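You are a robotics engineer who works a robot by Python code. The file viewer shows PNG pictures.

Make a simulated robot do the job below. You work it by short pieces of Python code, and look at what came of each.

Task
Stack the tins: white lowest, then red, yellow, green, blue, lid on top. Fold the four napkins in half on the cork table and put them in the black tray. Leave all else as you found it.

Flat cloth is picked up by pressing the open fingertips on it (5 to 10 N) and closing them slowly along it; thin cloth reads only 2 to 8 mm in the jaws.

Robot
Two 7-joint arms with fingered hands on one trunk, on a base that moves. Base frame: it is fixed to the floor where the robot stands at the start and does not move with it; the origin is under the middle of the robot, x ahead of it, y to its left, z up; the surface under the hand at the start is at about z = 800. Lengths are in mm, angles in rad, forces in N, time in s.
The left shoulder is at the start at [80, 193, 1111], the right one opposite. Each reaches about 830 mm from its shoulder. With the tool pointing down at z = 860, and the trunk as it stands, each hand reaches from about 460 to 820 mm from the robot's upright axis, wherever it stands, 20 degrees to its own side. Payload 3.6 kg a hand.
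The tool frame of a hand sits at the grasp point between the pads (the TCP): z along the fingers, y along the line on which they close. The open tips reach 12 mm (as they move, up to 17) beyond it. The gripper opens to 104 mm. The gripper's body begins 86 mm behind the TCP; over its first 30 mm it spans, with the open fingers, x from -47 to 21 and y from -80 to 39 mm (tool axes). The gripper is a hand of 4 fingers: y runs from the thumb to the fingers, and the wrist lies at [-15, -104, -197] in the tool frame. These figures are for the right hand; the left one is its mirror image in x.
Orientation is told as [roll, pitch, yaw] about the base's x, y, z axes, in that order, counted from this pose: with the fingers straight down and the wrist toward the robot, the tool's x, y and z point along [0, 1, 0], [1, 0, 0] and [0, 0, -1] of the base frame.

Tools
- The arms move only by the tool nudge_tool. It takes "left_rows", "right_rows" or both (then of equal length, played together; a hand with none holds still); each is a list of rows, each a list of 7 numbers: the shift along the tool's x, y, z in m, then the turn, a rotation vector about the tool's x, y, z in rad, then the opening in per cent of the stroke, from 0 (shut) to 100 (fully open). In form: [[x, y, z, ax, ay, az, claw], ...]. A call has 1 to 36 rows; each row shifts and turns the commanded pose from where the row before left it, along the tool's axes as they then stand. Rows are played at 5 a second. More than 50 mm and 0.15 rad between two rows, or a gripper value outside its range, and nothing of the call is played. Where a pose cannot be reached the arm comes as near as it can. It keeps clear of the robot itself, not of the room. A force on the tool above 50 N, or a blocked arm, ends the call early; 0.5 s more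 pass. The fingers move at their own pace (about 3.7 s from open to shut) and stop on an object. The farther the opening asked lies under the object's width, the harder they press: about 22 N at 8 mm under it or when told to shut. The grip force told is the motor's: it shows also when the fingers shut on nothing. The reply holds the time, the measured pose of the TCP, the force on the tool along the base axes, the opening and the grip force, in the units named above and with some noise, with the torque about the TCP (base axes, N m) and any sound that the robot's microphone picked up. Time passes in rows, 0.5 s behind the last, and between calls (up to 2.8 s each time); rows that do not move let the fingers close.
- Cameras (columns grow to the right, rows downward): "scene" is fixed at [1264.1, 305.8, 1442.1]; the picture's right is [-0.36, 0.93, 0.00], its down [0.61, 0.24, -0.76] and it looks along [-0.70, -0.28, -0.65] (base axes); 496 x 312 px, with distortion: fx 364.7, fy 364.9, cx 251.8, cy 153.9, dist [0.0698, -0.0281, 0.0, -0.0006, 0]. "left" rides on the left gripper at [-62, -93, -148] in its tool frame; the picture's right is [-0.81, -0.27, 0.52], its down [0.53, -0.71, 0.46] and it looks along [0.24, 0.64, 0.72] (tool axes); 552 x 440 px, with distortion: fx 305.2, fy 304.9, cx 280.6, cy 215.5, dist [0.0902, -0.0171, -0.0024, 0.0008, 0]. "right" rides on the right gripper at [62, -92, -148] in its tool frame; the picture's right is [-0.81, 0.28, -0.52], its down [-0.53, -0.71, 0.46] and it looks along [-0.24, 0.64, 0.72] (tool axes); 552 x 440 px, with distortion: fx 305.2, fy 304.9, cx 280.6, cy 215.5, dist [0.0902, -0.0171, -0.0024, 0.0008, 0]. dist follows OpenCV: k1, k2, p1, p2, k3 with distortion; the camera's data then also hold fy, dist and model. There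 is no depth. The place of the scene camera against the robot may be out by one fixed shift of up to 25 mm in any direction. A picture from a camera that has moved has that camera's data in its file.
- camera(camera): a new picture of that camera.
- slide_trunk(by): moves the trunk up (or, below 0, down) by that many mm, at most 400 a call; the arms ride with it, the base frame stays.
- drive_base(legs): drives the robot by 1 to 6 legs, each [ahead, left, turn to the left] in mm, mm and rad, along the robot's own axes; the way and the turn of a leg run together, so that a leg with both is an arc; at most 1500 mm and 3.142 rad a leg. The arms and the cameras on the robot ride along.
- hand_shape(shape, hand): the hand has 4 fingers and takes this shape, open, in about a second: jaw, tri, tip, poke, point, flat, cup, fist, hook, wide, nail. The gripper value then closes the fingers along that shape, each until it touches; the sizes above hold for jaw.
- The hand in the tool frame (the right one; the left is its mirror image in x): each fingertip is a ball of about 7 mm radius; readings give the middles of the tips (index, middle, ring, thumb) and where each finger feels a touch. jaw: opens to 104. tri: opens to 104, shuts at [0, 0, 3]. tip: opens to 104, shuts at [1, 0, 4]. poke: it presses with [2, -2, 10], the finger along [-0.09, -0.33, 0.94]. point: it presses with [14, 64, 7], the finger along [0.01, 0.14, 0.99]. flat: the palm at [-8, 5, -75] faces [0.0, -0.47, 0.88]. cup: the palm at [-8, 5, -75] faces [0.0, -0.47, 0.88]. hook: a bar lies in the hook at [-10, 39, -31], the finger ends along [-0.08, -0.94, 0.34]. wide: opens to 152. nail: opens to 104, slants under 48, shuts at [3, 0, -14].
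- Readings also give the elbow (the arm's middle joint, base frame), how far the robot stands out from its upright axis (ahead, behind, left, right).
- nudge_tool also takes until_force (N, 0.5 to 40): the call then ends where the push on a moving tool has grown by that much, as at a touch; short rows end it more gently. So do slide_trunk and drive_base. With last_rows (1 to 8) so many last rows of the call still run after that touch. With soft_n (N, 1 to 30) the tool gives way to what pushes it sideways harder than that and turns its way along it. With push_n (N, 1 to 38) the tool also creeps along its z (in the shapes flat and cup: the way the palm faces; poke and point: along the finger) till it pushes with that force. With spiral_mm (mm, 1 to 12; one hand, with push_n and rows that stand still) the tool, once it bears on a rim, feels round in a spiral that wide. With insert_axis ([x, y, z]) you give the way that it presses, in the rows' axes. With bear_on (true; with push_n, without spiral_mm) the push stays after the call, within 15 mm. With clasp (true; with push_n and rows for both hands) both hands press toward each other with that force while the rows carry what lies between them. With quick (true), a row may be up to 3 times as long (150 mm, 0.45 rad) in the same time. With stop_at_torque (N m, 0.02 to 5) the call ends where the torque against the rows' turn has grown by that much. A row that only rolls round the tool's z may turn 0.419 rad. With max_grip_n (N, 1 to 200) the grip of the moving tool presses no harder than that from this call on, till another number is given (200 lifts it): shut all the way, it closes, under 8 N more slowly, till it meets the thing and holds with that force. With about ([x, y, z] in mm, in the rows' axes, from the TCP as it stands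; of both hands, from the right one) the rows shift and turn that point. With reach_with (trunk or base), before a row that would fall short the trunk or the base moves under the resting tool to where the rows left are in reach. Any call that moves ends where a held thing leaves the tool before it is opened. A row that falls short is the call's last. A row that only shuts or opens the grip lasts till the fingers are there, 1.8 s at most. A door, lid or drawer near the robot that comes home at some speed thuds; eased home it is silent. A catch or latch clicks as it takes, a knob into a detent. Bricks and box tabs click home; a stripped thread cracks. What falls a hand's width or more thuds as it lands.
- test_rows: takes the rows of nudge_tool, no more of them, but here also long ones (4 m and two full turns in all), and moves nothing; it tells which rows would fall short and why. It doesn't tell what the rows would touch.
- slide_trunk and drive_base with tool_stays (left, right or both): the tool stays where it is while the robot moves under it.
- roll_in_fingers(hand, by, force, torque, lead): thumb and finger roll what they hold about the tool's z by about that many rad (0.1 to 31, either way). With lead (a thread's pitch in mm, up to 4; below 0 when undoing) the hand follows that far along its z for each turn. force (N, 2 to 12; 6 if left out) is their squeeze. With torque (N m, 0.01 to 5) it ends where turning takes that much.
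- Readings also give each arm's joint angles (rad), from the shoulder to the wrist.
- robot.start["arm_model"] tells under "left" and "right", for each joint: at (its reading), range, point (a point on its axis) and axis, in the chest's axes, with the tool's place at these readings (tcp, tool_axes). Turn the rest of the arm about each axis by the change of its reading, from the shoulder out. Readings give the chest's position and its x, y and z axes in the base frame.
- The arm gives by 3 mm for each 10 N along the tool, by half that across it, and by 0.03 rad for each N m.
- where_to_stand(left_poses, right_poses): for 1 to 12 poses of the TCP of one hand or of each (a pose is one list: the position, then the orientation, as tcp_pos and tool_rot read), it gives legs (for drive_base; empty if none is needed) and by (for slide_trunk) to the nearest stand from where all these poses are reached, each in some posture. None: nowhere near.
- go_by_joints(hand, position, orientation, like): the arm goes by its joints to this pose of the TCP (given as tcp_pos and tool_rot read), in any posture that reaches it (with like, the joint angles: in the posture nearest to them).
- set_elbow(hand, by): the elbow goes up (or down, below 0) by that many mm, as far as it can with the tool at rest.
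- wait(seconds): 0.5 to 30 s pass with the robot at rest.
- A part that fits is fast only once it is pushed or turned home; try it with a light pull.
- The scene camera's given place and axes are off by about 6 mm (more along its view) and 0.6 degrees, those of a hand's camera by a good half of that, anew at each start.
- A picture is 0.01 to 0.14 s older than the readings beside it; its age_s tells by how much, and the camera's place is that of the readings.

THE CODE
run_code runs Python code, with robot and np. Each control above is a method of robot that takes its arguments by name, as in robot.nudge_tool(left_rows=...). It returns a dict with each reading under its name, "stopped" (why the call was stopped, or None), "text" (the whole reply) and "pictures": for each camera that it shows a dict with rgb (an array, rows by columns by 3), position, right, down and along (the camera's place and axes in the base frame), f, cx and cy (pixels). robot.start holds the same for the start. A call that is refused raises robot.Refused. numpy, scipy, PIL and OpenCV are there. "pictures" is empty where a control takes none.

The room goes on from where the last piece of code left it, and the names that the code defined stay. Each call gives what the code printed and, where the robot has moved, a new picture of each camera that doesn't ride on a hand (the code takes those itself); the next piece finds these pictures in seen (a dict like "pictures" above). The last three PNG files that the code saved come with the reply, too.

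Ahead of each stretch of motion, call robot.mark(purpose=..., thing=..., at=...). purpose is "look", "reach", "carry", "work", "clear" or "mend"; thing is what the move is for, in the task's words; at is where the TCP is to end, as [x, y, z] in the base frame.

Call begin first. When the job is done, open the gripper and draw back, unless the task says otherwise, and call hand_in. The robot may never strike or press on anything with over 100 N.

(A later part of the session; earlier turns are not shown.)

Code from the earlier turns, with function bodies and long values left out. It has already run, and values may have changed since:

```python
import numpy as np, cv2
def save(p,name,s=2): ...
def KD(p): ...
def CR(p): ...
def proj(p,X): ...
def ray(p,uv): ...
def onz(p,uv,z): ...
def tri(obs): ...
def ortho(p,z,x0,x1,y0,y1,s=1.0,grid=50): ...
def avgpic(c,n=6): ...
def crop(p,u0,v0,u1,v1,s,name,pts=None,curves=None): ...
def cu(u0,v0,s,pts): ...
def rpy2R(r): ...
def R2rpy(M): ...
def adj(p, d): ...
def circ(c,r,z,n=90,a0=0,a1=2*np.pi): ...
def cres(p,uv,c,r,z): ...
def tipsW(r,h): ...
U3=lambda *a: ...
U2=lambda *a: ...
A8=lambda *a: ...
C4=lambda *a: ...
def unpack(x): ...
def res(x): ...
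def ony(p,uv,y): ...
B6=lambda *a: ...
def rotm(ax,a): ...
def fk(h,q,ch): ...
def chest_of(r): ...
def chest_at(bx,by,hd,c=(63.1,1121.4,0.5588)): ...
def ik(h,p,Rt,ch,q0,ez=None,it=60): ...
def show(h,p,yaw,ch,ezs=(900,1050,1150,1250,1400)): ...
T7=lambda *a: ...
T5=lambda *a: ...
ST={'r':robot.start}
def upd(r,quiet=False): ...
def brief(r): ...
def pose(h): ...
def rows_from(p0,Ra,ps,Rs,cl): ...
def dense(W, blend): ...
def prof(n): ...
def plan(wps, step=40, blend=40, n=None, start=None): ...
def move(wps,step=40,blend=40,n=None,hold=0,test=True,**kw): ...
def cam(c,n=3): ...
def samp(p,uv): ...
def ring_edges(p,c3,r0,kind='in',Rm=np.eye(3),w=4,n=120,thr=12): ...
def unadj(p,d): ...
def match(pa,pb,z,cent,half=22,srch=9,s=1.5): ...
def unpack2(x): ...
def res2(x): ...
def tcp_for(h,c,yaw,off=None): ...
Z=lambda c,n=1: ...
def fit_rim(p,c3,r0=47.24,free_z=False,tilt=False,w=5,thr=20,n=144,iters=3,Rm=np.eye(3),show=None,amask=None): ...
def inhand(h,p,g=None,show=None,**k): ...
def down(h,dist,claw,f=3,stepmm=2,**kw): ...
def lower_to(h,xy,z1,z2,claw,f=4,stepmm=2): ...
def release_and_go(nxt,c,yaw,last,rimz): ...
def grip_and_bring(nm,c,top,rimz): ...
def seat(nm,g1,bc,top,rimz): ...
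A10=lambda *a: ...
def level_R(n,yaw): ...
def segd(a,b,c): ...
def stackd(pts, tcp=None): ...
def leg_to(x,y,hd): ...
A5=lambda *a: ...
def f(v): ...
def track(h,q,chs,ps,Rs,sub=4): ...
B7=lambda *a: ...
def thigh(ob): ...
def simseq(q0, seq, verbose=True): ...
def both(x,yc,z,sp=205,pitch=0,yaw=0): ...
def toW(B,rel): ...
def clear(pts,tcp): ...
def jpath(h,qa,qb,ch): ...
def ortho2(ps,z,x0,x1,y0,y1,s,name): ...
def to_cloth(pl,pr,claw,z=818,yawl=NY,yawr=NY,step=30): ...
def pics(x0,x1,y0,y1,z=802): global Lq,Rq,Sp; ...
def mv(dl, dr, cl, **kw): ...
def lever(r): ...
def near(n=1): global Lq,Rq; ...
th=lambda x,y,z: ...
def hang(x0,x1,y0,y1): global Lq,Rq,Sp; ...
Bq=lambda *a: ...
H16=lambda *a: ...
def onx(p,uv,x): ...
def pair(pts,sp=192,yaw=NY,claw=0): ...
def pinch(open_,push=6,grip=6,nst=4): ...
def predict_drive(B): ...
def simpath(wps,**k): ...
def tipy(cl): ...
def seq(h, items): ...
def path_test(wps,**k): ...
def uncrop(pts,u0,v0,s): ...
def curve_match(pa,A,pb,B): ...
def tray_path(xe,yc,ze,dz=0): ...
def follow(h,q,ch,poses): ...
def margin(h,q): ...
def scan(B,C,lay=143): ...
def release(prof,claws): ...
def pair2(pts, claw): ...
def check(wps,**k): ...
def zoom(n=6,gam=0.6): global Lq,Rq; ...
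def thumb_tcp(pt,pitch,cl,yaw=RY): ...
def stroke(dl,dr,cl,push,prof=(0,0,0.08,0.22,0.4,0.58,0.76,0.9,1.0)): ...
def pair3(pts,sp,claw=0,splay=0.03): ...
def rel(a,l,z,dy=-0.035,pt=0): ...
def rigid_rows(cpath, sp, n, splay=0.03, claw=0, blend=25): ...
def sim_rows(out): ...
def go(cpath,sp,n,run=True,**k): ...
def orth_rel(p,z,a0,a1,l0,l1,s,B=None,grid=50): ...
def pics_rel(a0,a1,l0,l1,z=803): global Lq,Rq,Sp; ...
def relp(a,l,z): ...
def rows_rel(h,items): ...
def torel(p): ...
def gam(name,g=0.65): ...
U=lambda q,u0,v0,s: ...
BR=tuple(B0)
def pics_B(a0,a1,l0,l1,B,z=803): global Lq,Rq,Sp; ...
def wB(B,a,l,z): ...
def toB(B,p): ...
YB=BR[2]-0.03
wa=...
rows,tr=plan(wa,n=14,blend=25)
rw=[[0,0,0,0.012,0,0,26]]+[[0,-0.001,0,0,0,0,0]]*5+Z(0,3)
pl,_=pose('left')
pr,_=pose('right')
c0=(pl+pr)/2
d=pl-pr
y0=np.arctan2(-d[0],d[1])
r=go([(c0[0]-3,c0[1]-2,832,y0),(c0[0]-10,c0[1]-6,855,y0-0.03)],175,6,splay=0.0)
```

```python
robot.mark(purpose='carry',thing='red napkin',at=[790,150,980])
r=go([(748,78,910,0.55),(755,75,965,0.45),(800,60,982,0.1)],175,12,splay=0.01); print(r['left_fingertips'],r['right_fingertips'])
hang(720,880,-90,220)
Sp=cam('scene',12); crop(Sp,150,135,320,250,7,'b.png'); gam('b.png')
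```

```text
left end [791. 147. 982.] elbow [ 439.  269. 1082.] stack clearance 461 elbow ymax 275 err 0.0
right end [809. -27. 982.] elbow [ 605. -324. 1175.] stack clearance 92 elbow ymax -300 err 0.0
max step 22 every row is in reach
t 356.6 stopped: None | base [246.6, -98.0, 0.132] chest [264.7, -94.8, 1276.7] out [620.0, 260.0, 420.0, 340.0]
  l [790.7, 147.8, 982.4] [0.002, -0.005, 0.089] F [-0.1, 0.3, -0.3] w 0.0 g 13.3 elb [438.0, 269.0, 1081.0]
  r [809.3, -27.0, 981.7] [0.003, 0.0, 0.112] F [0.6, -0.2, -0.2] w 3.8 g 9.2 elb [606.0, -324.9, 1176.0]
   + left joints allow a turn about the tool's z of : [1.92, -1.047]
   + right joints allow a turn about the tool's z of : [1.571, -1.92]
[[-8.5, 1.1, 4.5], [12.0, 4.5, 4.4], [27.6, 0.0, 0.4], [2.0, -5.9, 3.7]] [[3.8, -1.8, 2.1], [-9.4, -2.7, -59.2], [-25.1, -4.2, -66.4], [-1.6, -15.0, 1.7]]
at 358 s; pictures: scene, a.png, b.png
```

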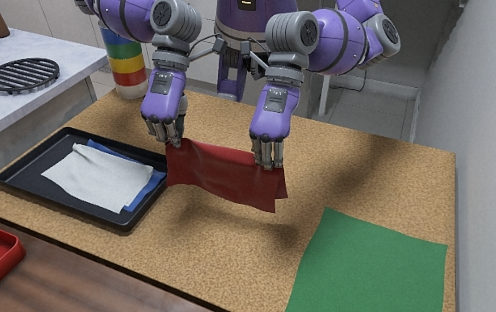

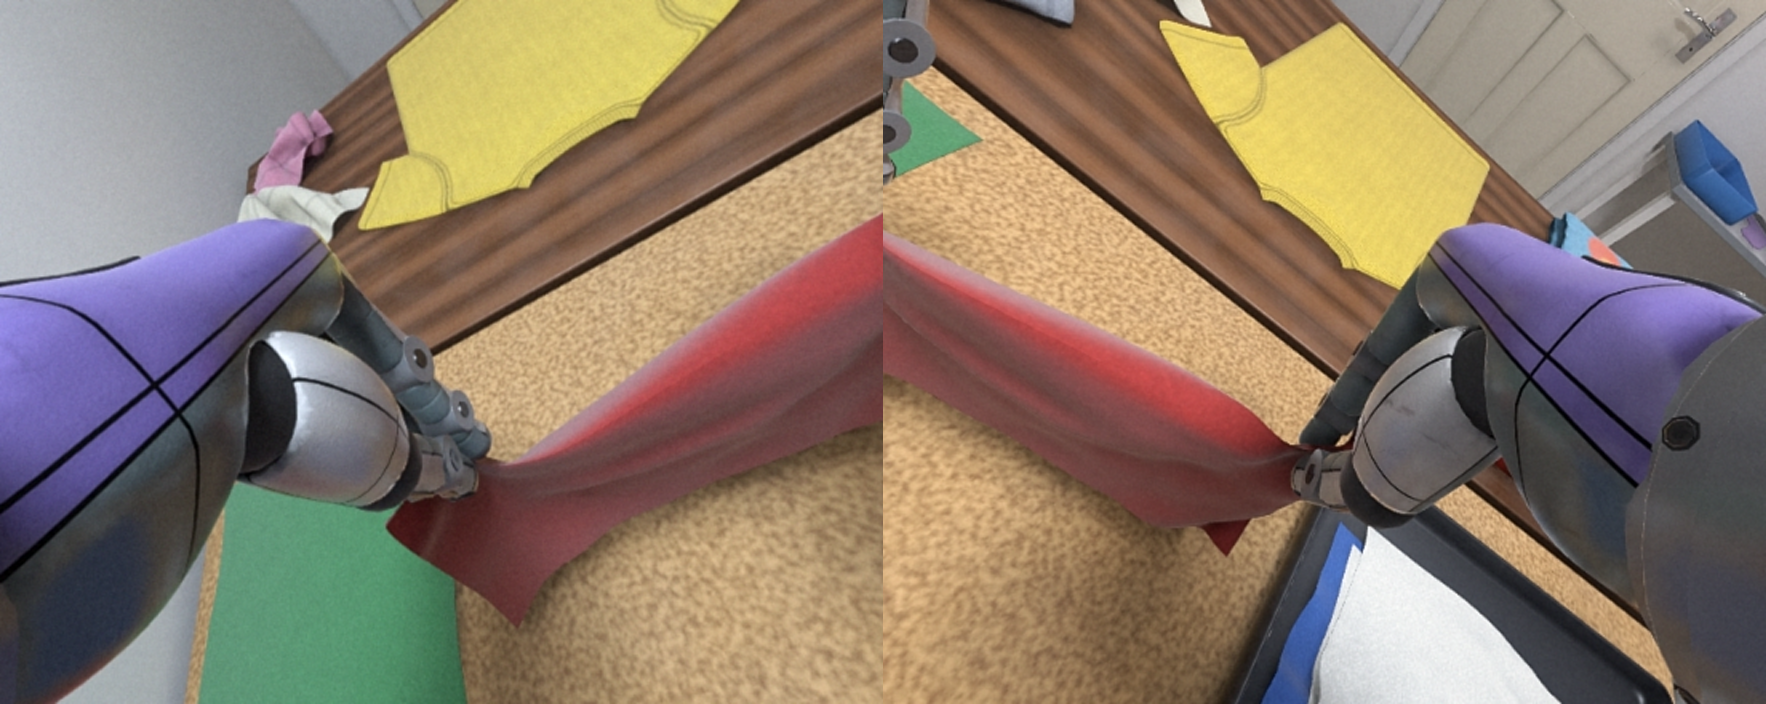

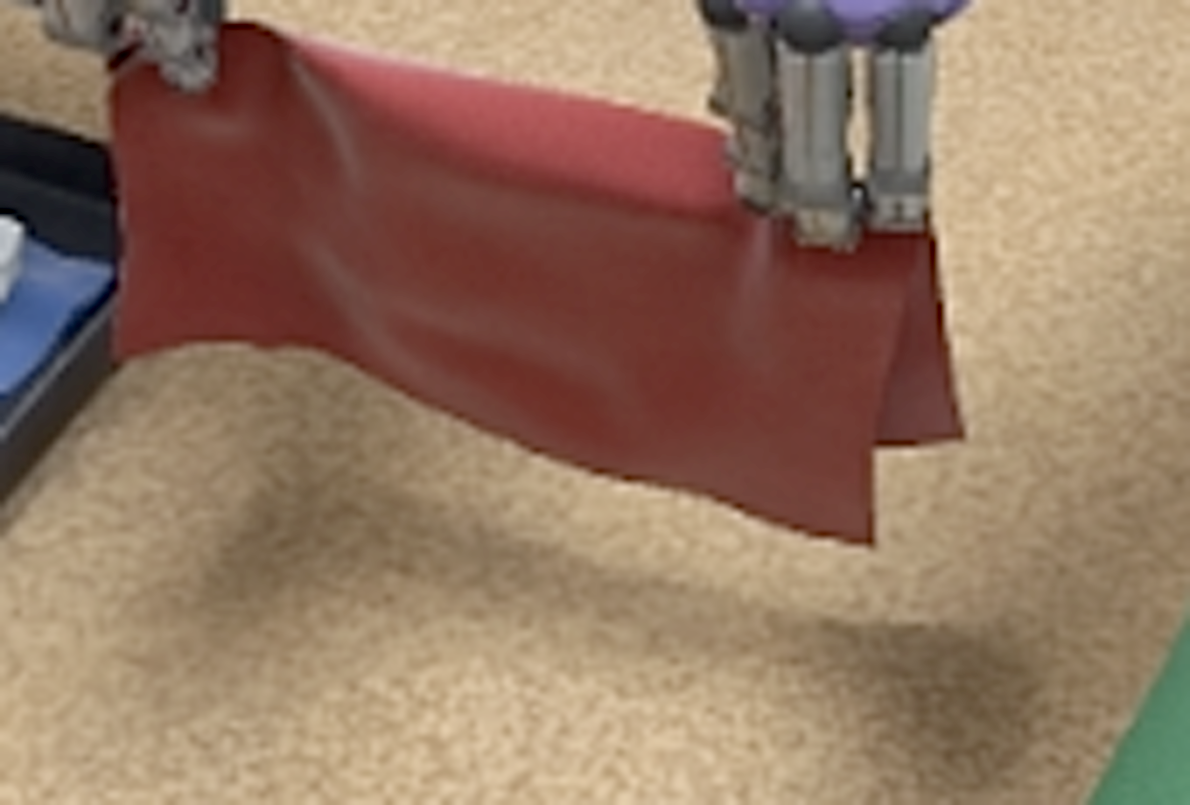

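```python
Lq=cam('left',4);Rq=cam('right',4)
S_=lambda q:U(q,150,135,7)
print('near-left',tri([(Sp,S_((962,437))),(Lq,np.array([518,627])/1.6)]))
print('alt',tri([(Sp,S_((873,545))),(Lq,np.array([518,627])/1.6)]))
print('right',tri([(Sp,S_((117,360))),(Rq,np.array([1228-883,555])/1.6)]))
for z in (830,845,860,875): print(z,onz(Sp,S_((873,545)),z).round())
crop(Rq,120,230,300,380,6,'a.png'); gam('a.png',0.55)
crop(Lq,220,260,420,410,5,'c.png'); gam('c.png',0.55)
```

```text
near-left (array([754.349, 191.105, 862.904]), [array([ 0.4, -0.1]), array([ 0.8, -1. ])])
alt (array([767.942, 186.716, 835.671]), [array([ 8.4, -3. ]), array([ 13.4, -18.4])])
right (array([803.602, -62.262, 841.593]), [array([4.9, 1.2]), array([11.7,  1.3])])
830 [778. 172. 830.]
845 [790. 175. 845.]
860 [802. 178. 860.]
875 [814. 182. 875.]
at 358 s; pictures: a.png, c.png
```

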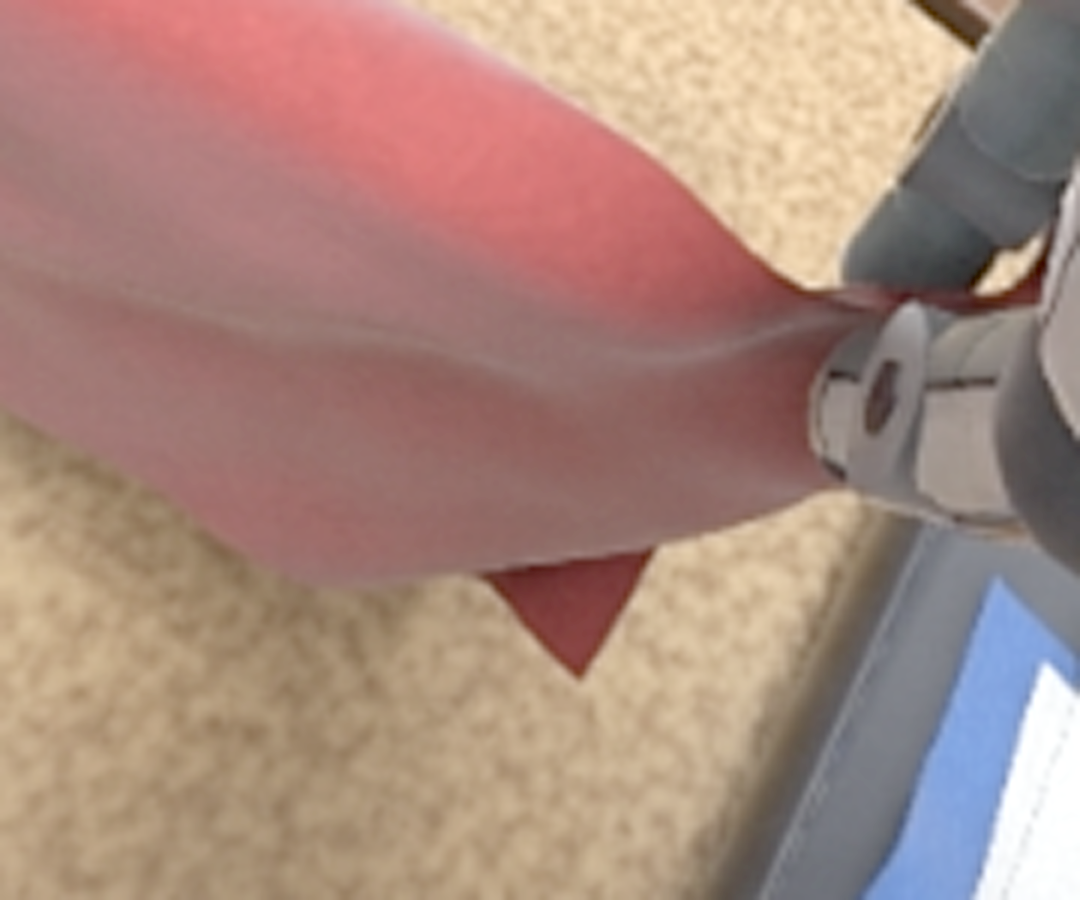

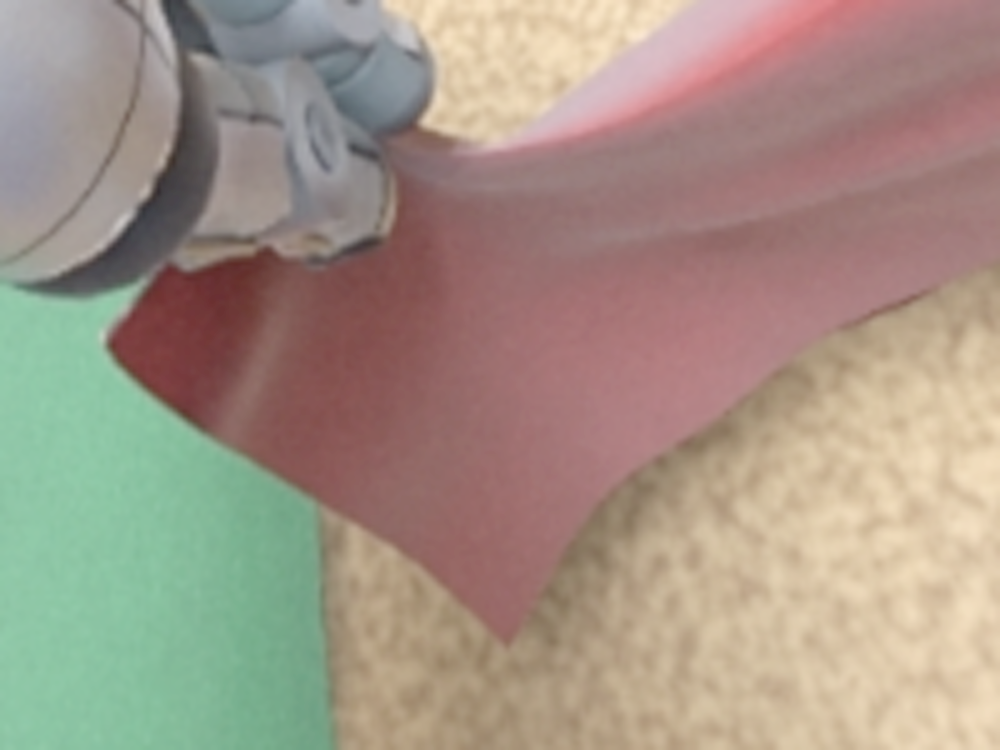

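```python
predict_drive((290,-143,0))
robot.mark(purpose='carry',thing='red napkin',at=[886,-180,834])
r=upd(robot.drive_base(legs=[leg_to(290,-143,0)]))
cp=[(790,-200,982,-0.03),(765,-268,975,-0.03),(767,-268,958,-0.03),(790,-269,932,-0.03),(862,-271,852,-0.03),(886,-272,834,-0.03)]
go(cp,181,26,run=False,splay=0.01)
```

```text
left end [857.  26. 977.] elbow [ 525.  194. 1078.] stack clearance 442 ymax 267
right end [ 852. -150.  977.] elbow [ 611. -417. 1172.] stack clearance 104 ymax -57
t 359.2 stopped: None | base [290.5, -143.4, 0.007] chest [308.0, -142.3, 1276.7] out [620.0, 260.0, 410.0, 340.0]
  l [861.0, 28.8, 981.8] [0.002, -0.005, -0.042] F [-0.3, -0.1, -0.3] w 0.0 g 13.1 elb [527.0, 196.0, 1080.0]
  r [856.2, -146.5, 981.6] [0.003, 0.002, -0.019] F [0.7, -0.2, -0.1] w 3.8 g 8.9 elb [615.0, -415.0, 1176.0]
left end [ 889. -182.  834.] elbow [ 562.   19. 1067.] stack clearance 267 elbow ymax 194 err 0.0
right end [ 883. -362.  834.] elbow [ 548. -514. 1138.] stack clearance 61 elbow ymax -423 err 0.0
max step 17 every row is in reach
at 359 s; pictures: scene
```

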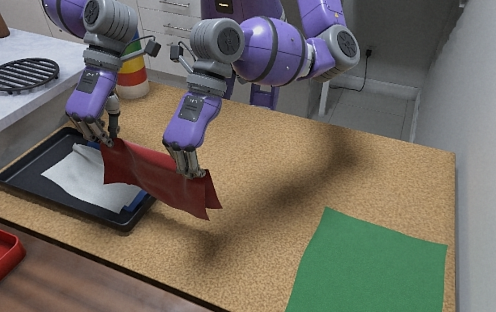

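```python
r=go([(800,-190,982,-0.03),(768,-268,976,-0.03)],181,11,splay=0.01); print(r['left_fingertips'],r['right_fingertips'])
hang(680,950,-480,-80)
```

```text
left end [ 771. -178.  976.] elbow [ 545.   72. 1048.] stack clearance 274 elbow ymax 194 err 0.0
right end [ 765. -358.  976.] elbow [ 483. -598. 1202.] stack clearance 102 elbow ymax -427 err 0.0
max step 25 every row is in reach
t 363.6 stopped: None | base [290.6, -143.5, 0.007] chest [307.6, -141.8, 1276.8] out [520.0, 260.0, 290.0, 530.0]
  l [770.2, -177.2, 976.1] [-0.002, 0.002, -0.042] F [-0.2, -0.3, -0.2] w 0.0 g 12.9 elb [552.0, 81.0, 1056.0]
  r [764.4, -358.0, 976.8] [0.003, 0.0, -0.019] F [0.5, 0.3, 0.2] w 3.8 g 9.0 elb [481.0, -598.0, 1200.0]
   + left joints allow a turn about the tool's z of : [2.967, -0.524]
   + right joints allow a turn about the tool's z of : [2.094, -3.665]
[[-9.0, 1.0, 3.7], [12.0, 4.5, 4.4], [27.6, 0.0, 0.4], [2.0, -5.9, 3.7]] [[3.8, -1.8, 2.1], [-9.4, -2.7, -59.2], [-25.1, -4.2, -66.4], [-1.6, -15.0, 1.7]]
at 364 s; pictures: scene, a.png, b.png
```

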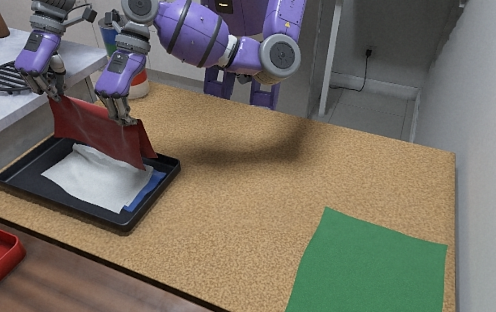

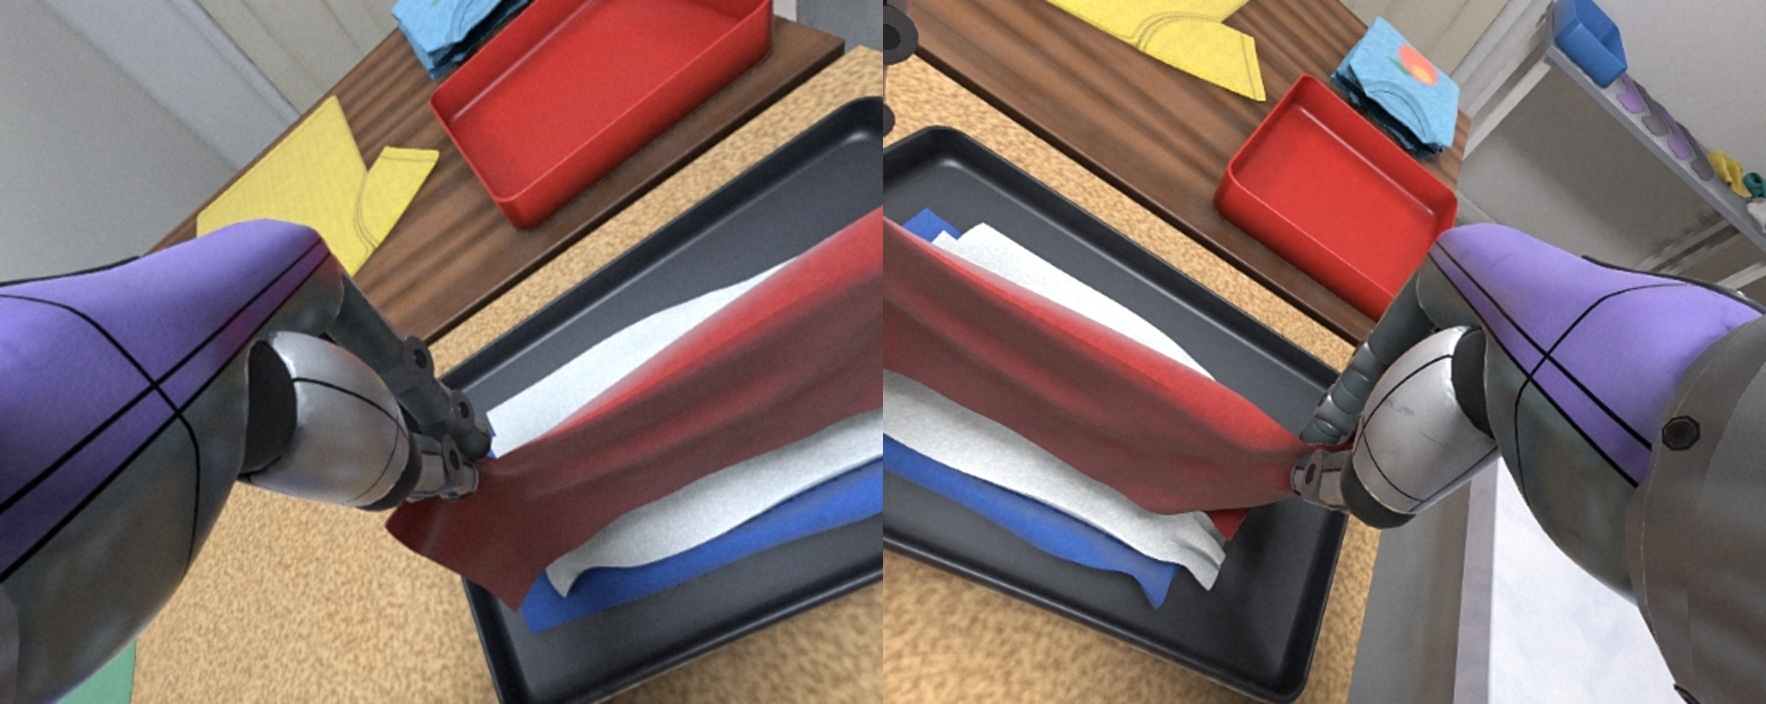

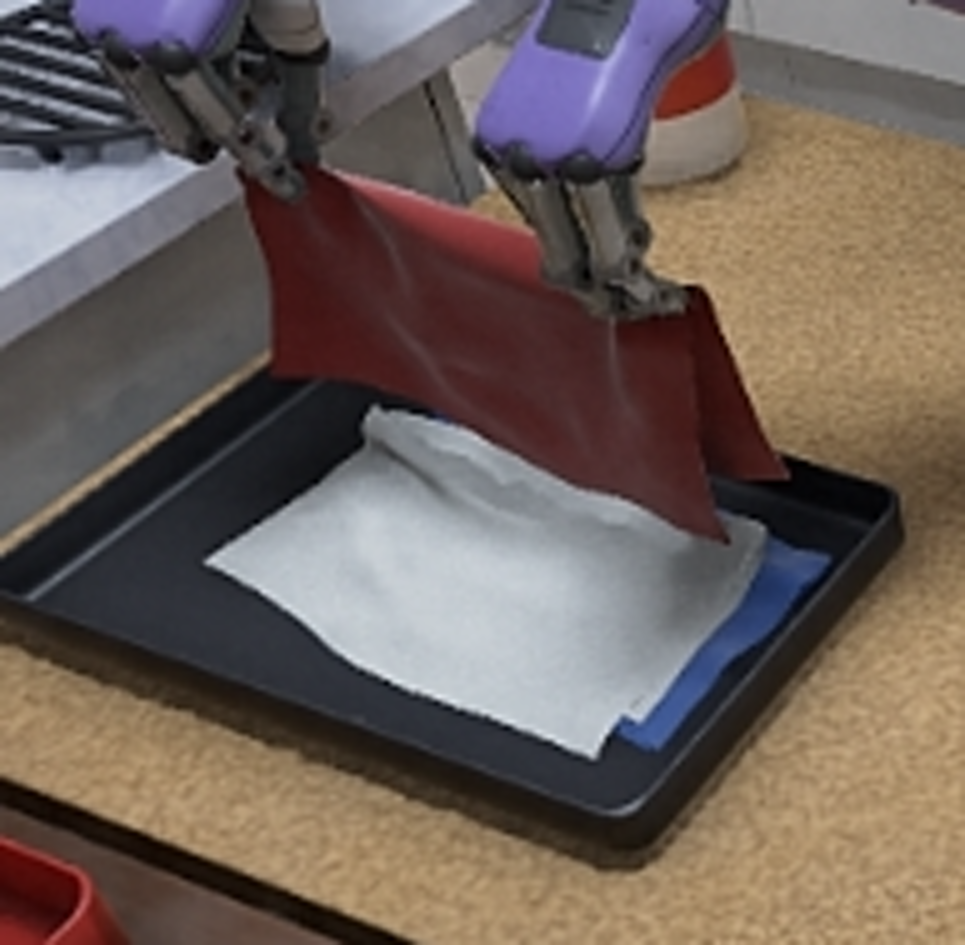

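```python
hang(650,950,-480,-80)
go([(767,-268,958,-0.03),(790,-269,932,-0.03),(862,-271,852,-0.03),(886,-272,834,-0.03)],181,16,run=False,splay=0.01,blend=15)
```

```text
left end [ 889. -182.  834.] elbow [ 566.   23. 1072.] stack clearance 267 elbow ymax 82 err 0.0
right end [ 883. -362.  834.] elbow [ 547. -513. 1136.] stack clearance 58 elbow ymax -513 err 0.0
max step 13 every row is in reach
at 364 s; pictures: scene, a.png, b.png
```

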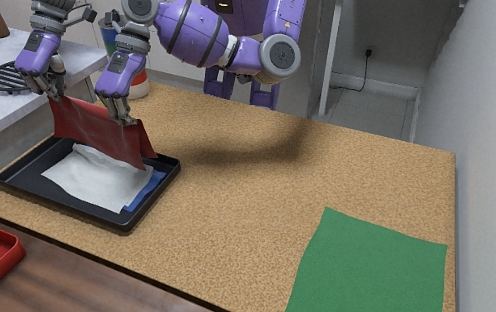

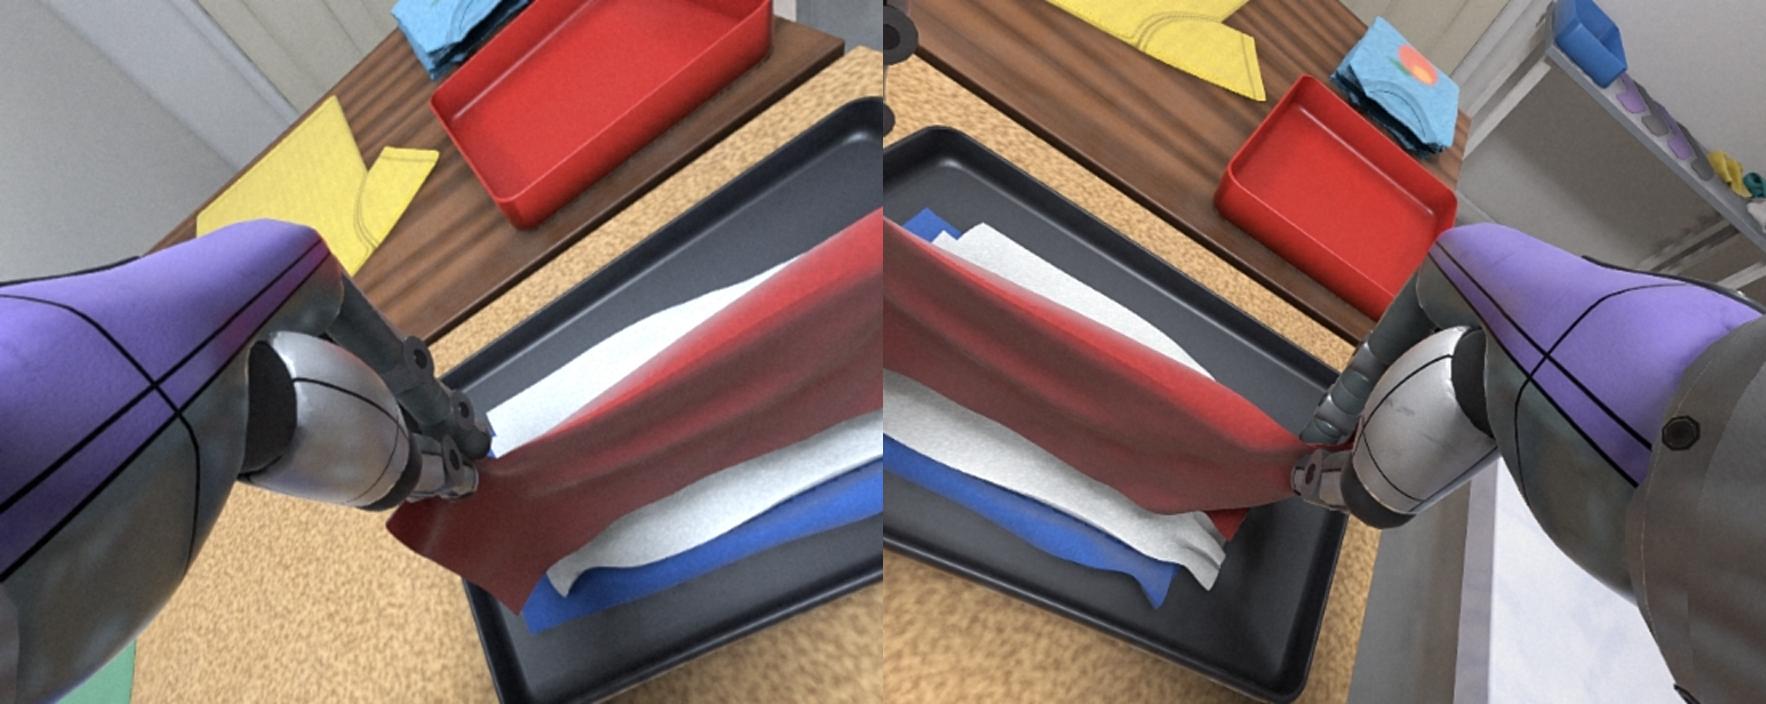

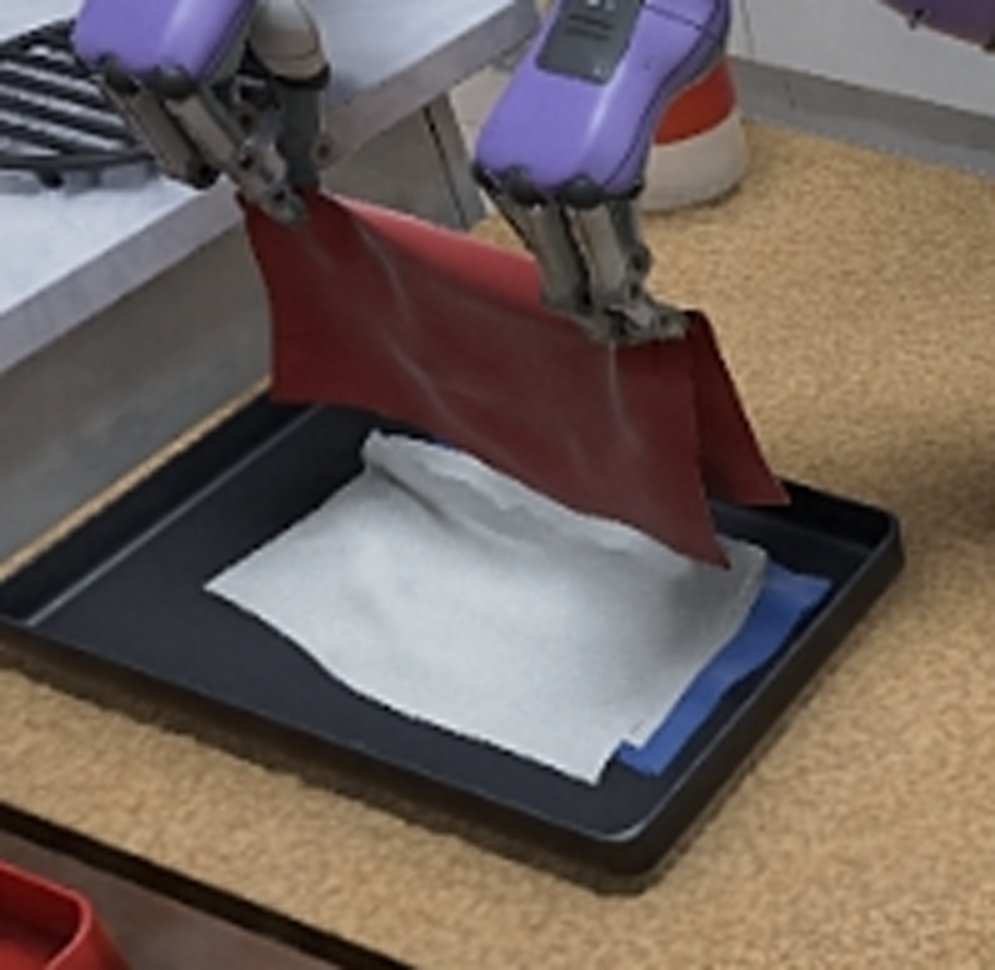

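```python
robot.mark(purpose="carry",thing="red napkin",at=[885,-272,834])
r=go([(767,-268,958,-0.03),(790,-269,932,-0.03),(862,-270,852,-0.03),(885,-270,834,-0.03)],181,16,splay=0.01,blend=15)
pics(680,950,-480,-80,812)
```

```text
left end [ 888. -180.  834.] elbow [ 565.   25. 1071.] stack clearance 267 elbow ymax 82 err 0.0
right end [ 882. -360.  834.] elbow [ 547. -513. 1136.] stack clearance 58 elbow ymax -513 err 0.0
max step 13 every row is in reach
t 367.6 stopped: None | base [290.6, -143.5, 0.007] chest [307.6, -141.7, 1276.7] out [640.0, 260.0, 260.0, 440.0]
  l [888.5, -179.4, 834.7] [0.0, -0.005, -0.042] F [-0.4, -0.2, 0.1] w 0.0 g 12.7 elb [563.0, 24.0, 1068.0]
  r [883.1, -361.1, 833.6] [-0.003, -0.002, -0.017] F [0.2, 0.1, 0.5] w 3.8 g 8.8 elb [548.0, -513.0, 1137.0]
   + left joints allow a turn about the tool's z of : [1.047, -0.698]
   + right joints allow a turn about the tool's z of : [1.571, -0.349]
at 368 s; pictures: scene, a.png, b.png, c.png
```

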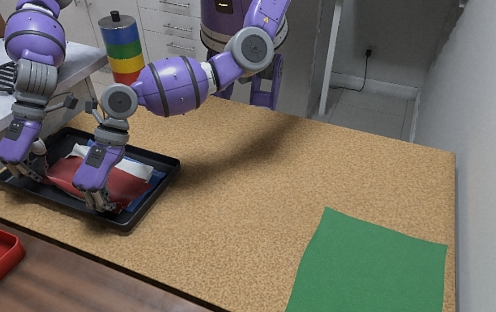

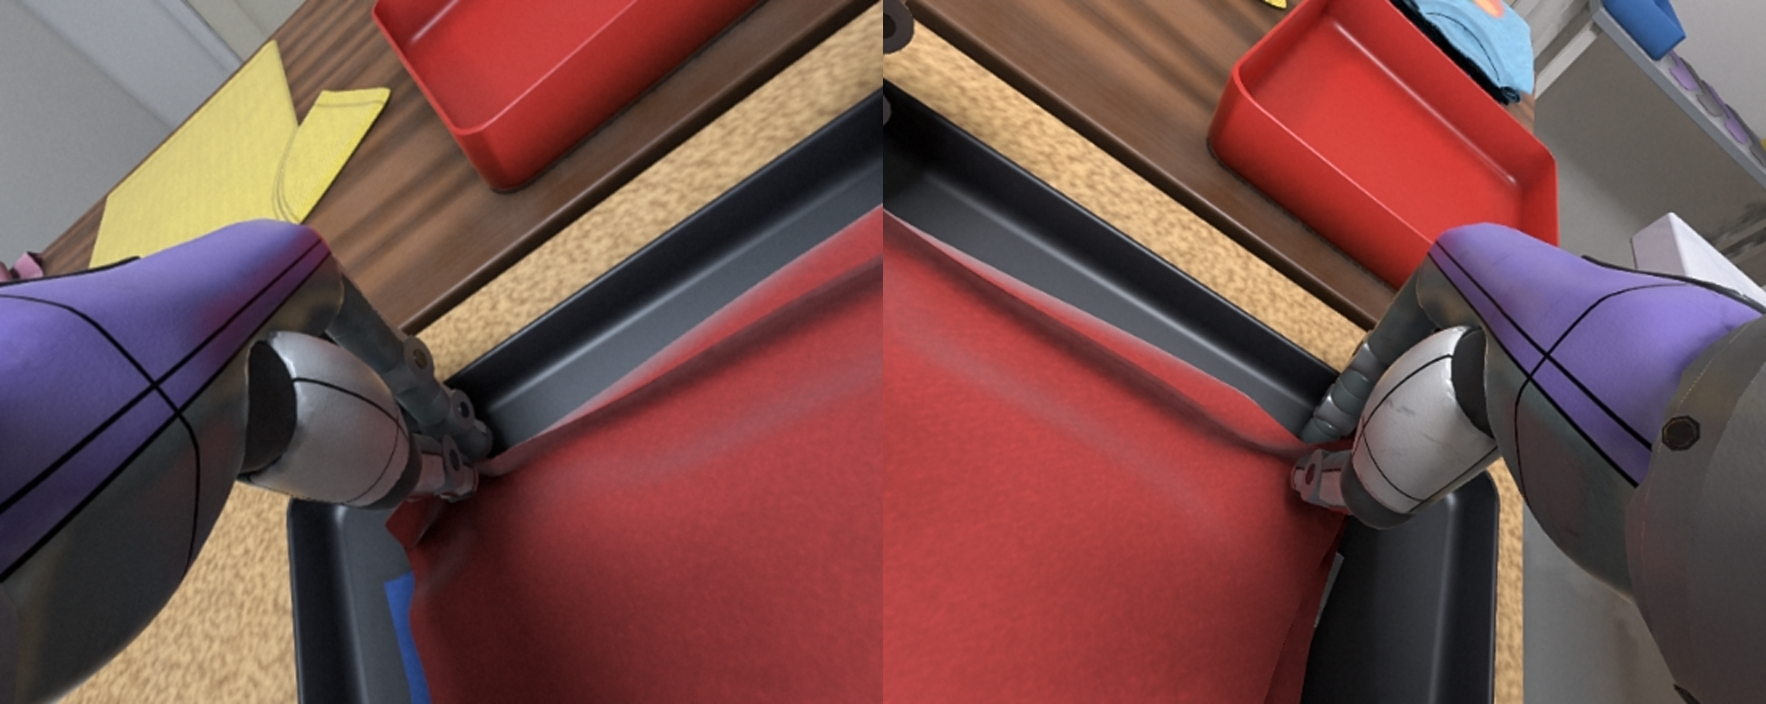

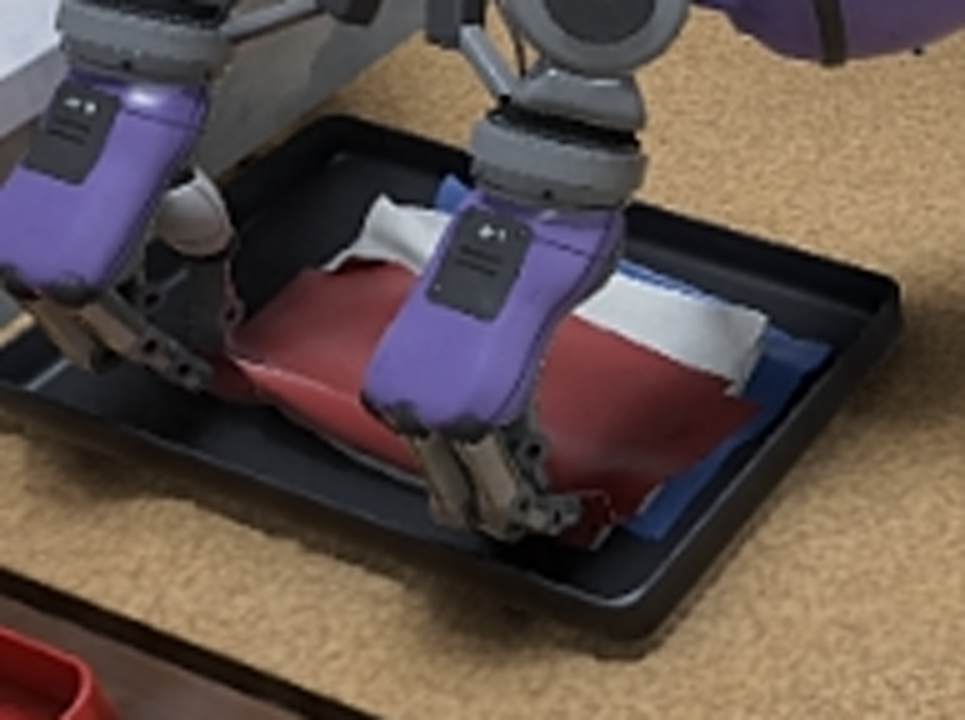

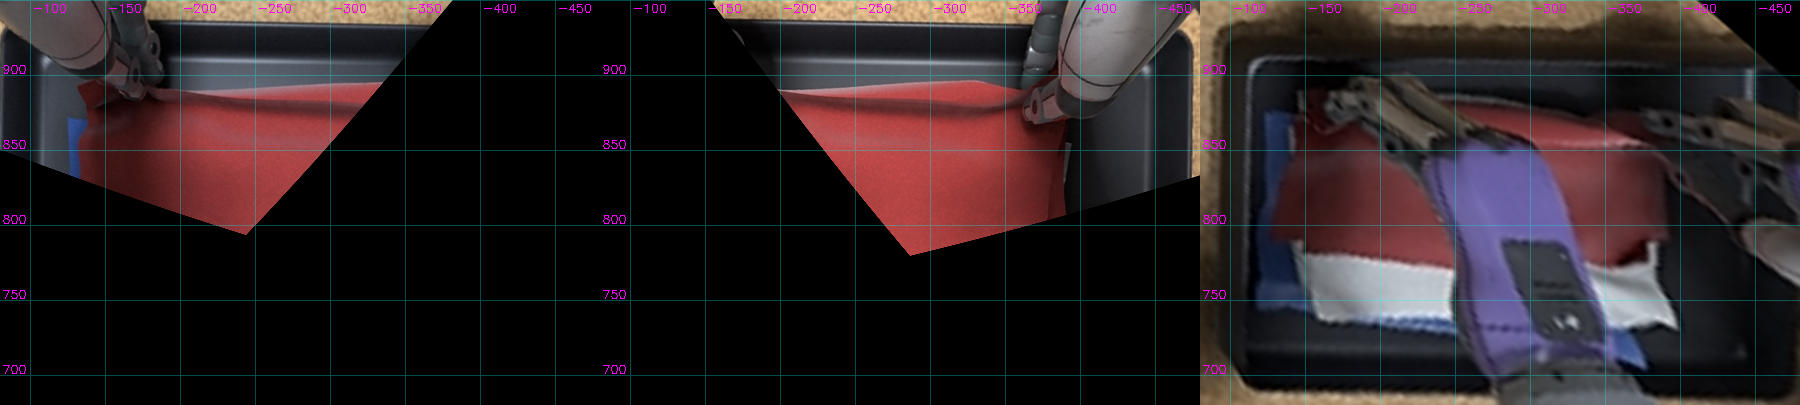

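```python
robot.mark(purpose="clear",thing="red napkin",at=[885,-270,904])
r=release([(0,0,0)]*3+[(0,0,2),(0,0,7),(0,0,16),(0,0,30),(0,0,47),(0,0,61),(0,0,70)],[7,13,18,22,27,32,37,43,48,53])
pics(680,950,-480,-80,820)
```

```text
t 371.0 stopped: None | base [290.6, -143.5, 0.007] chest [307.3, -141.7, 1277.1] out [660.0, 260.0, 260.0, 460.0]
  l [888.1, -178.6, 904.4] [0.002, -0.005, -0.04] F [0.0, 0.2, -0.2] w 53.5 g 0.1 elb [576.0, 41.0, 1083.0]
  r [882.8, -361.4, 903.9] [-0.005, -0.004, -0.019] F [0.1, 0.0, 0.1] w 53.5 g 0.0 elb [545.0, -533.0, 1166.0]
   + left joints allow a turn about the tool's z of : [1.396, -0.873]
   + right joints allow a turn about the tool's z of : [1.745, -1.396]
at 371 s; pictures: scene, a.png, b.png, c.png
```

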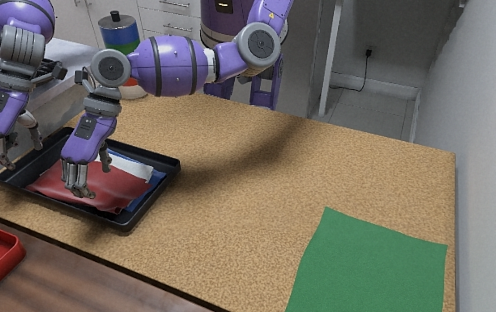

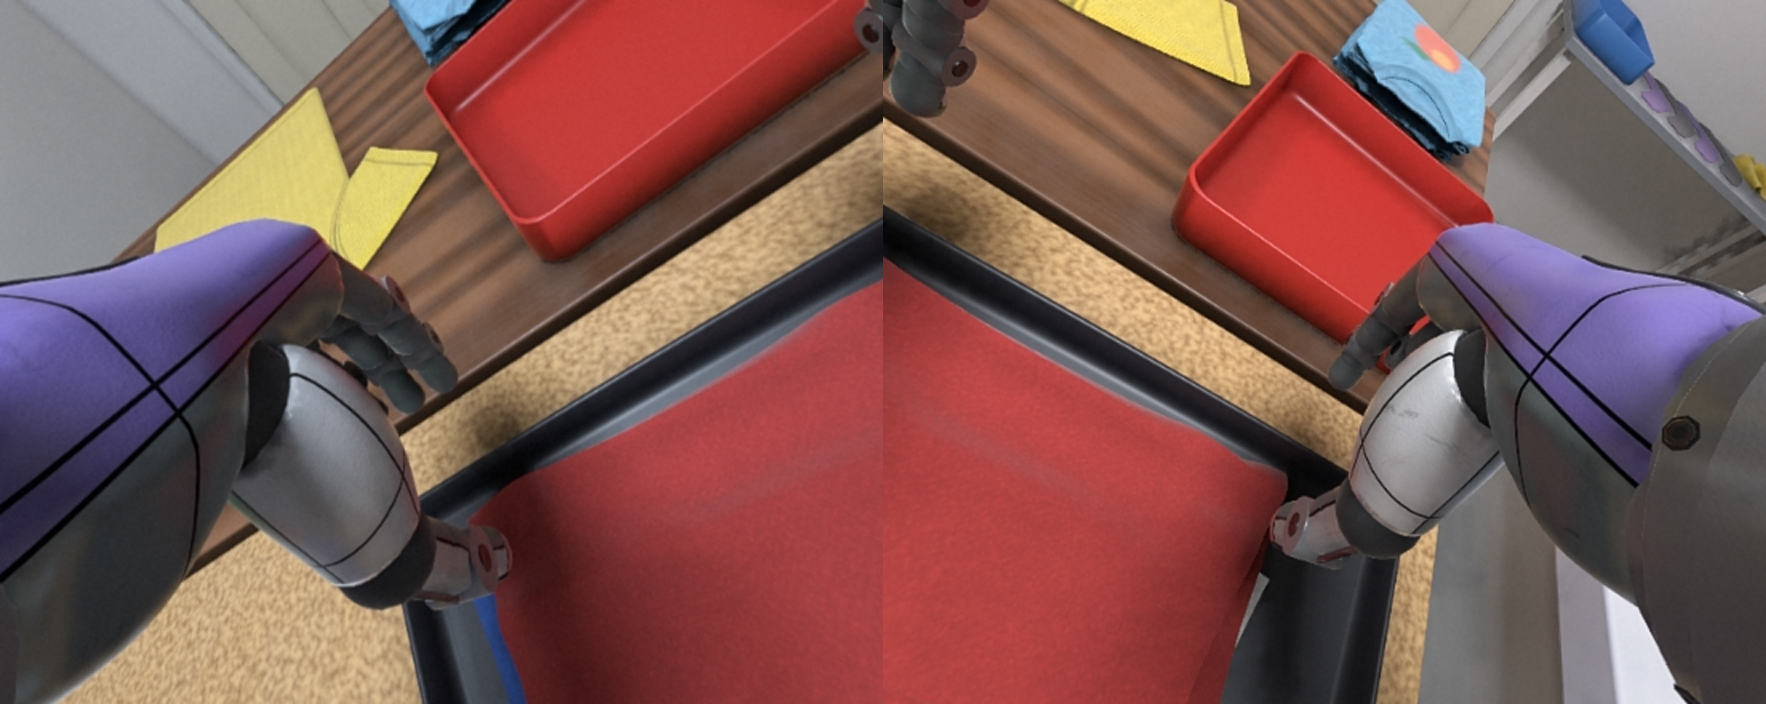

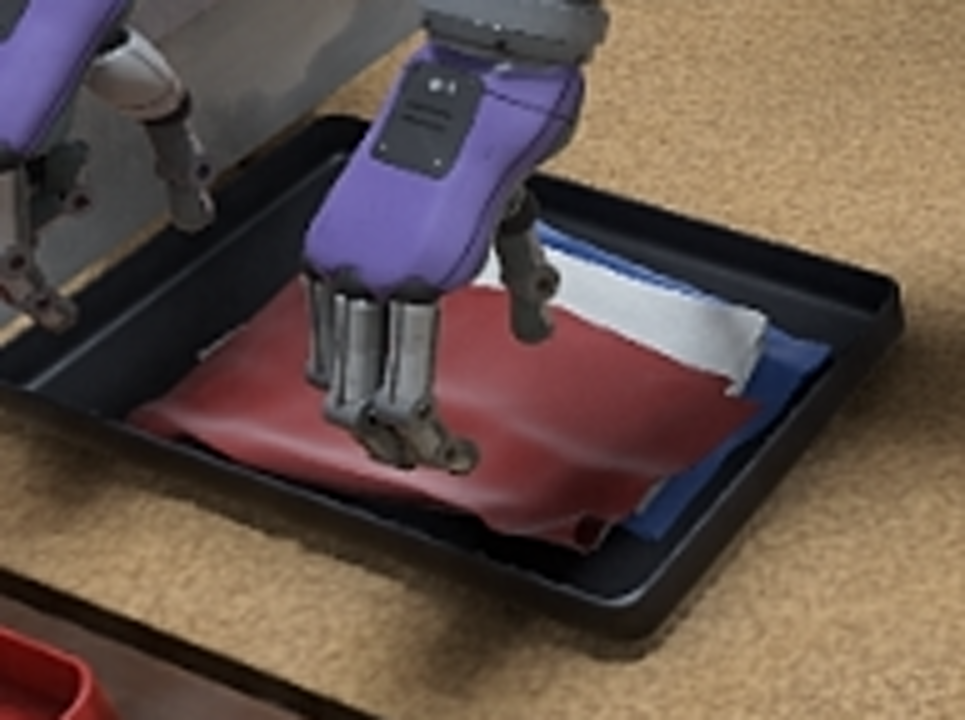

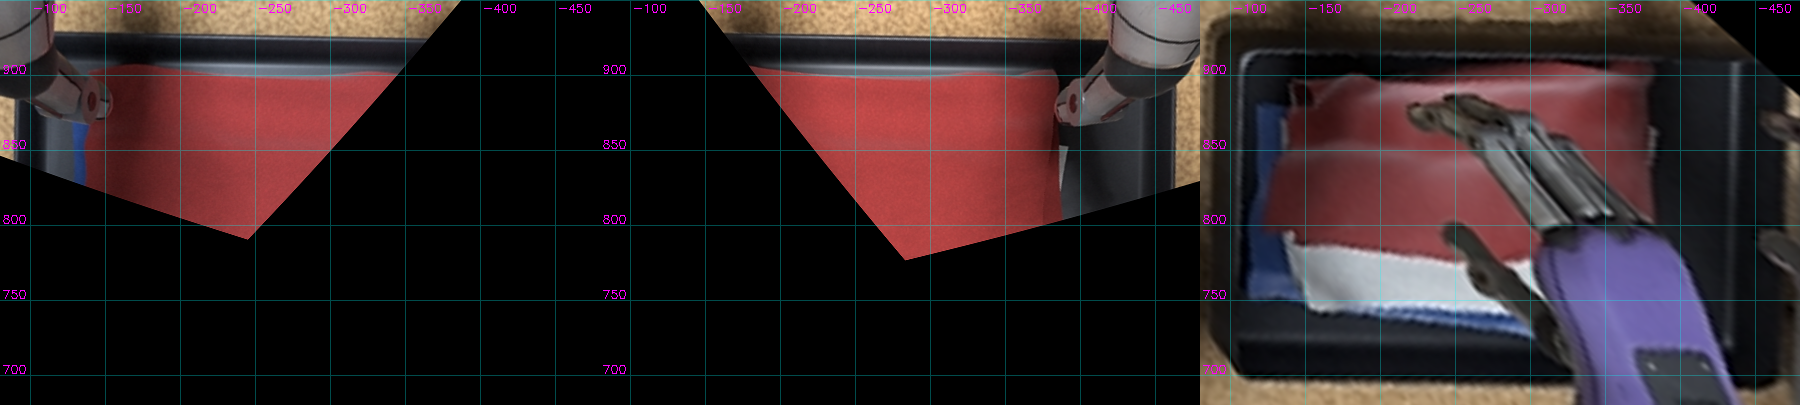

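```python
Sp=cam('scene',8)
crop(Sp,260,180,470,312,6,'a.png')
ortho2([Sp],801,650,1000,200,560,2.5,'b.png')
```

```text
at 371 s; pictures: a.png, b.png
```

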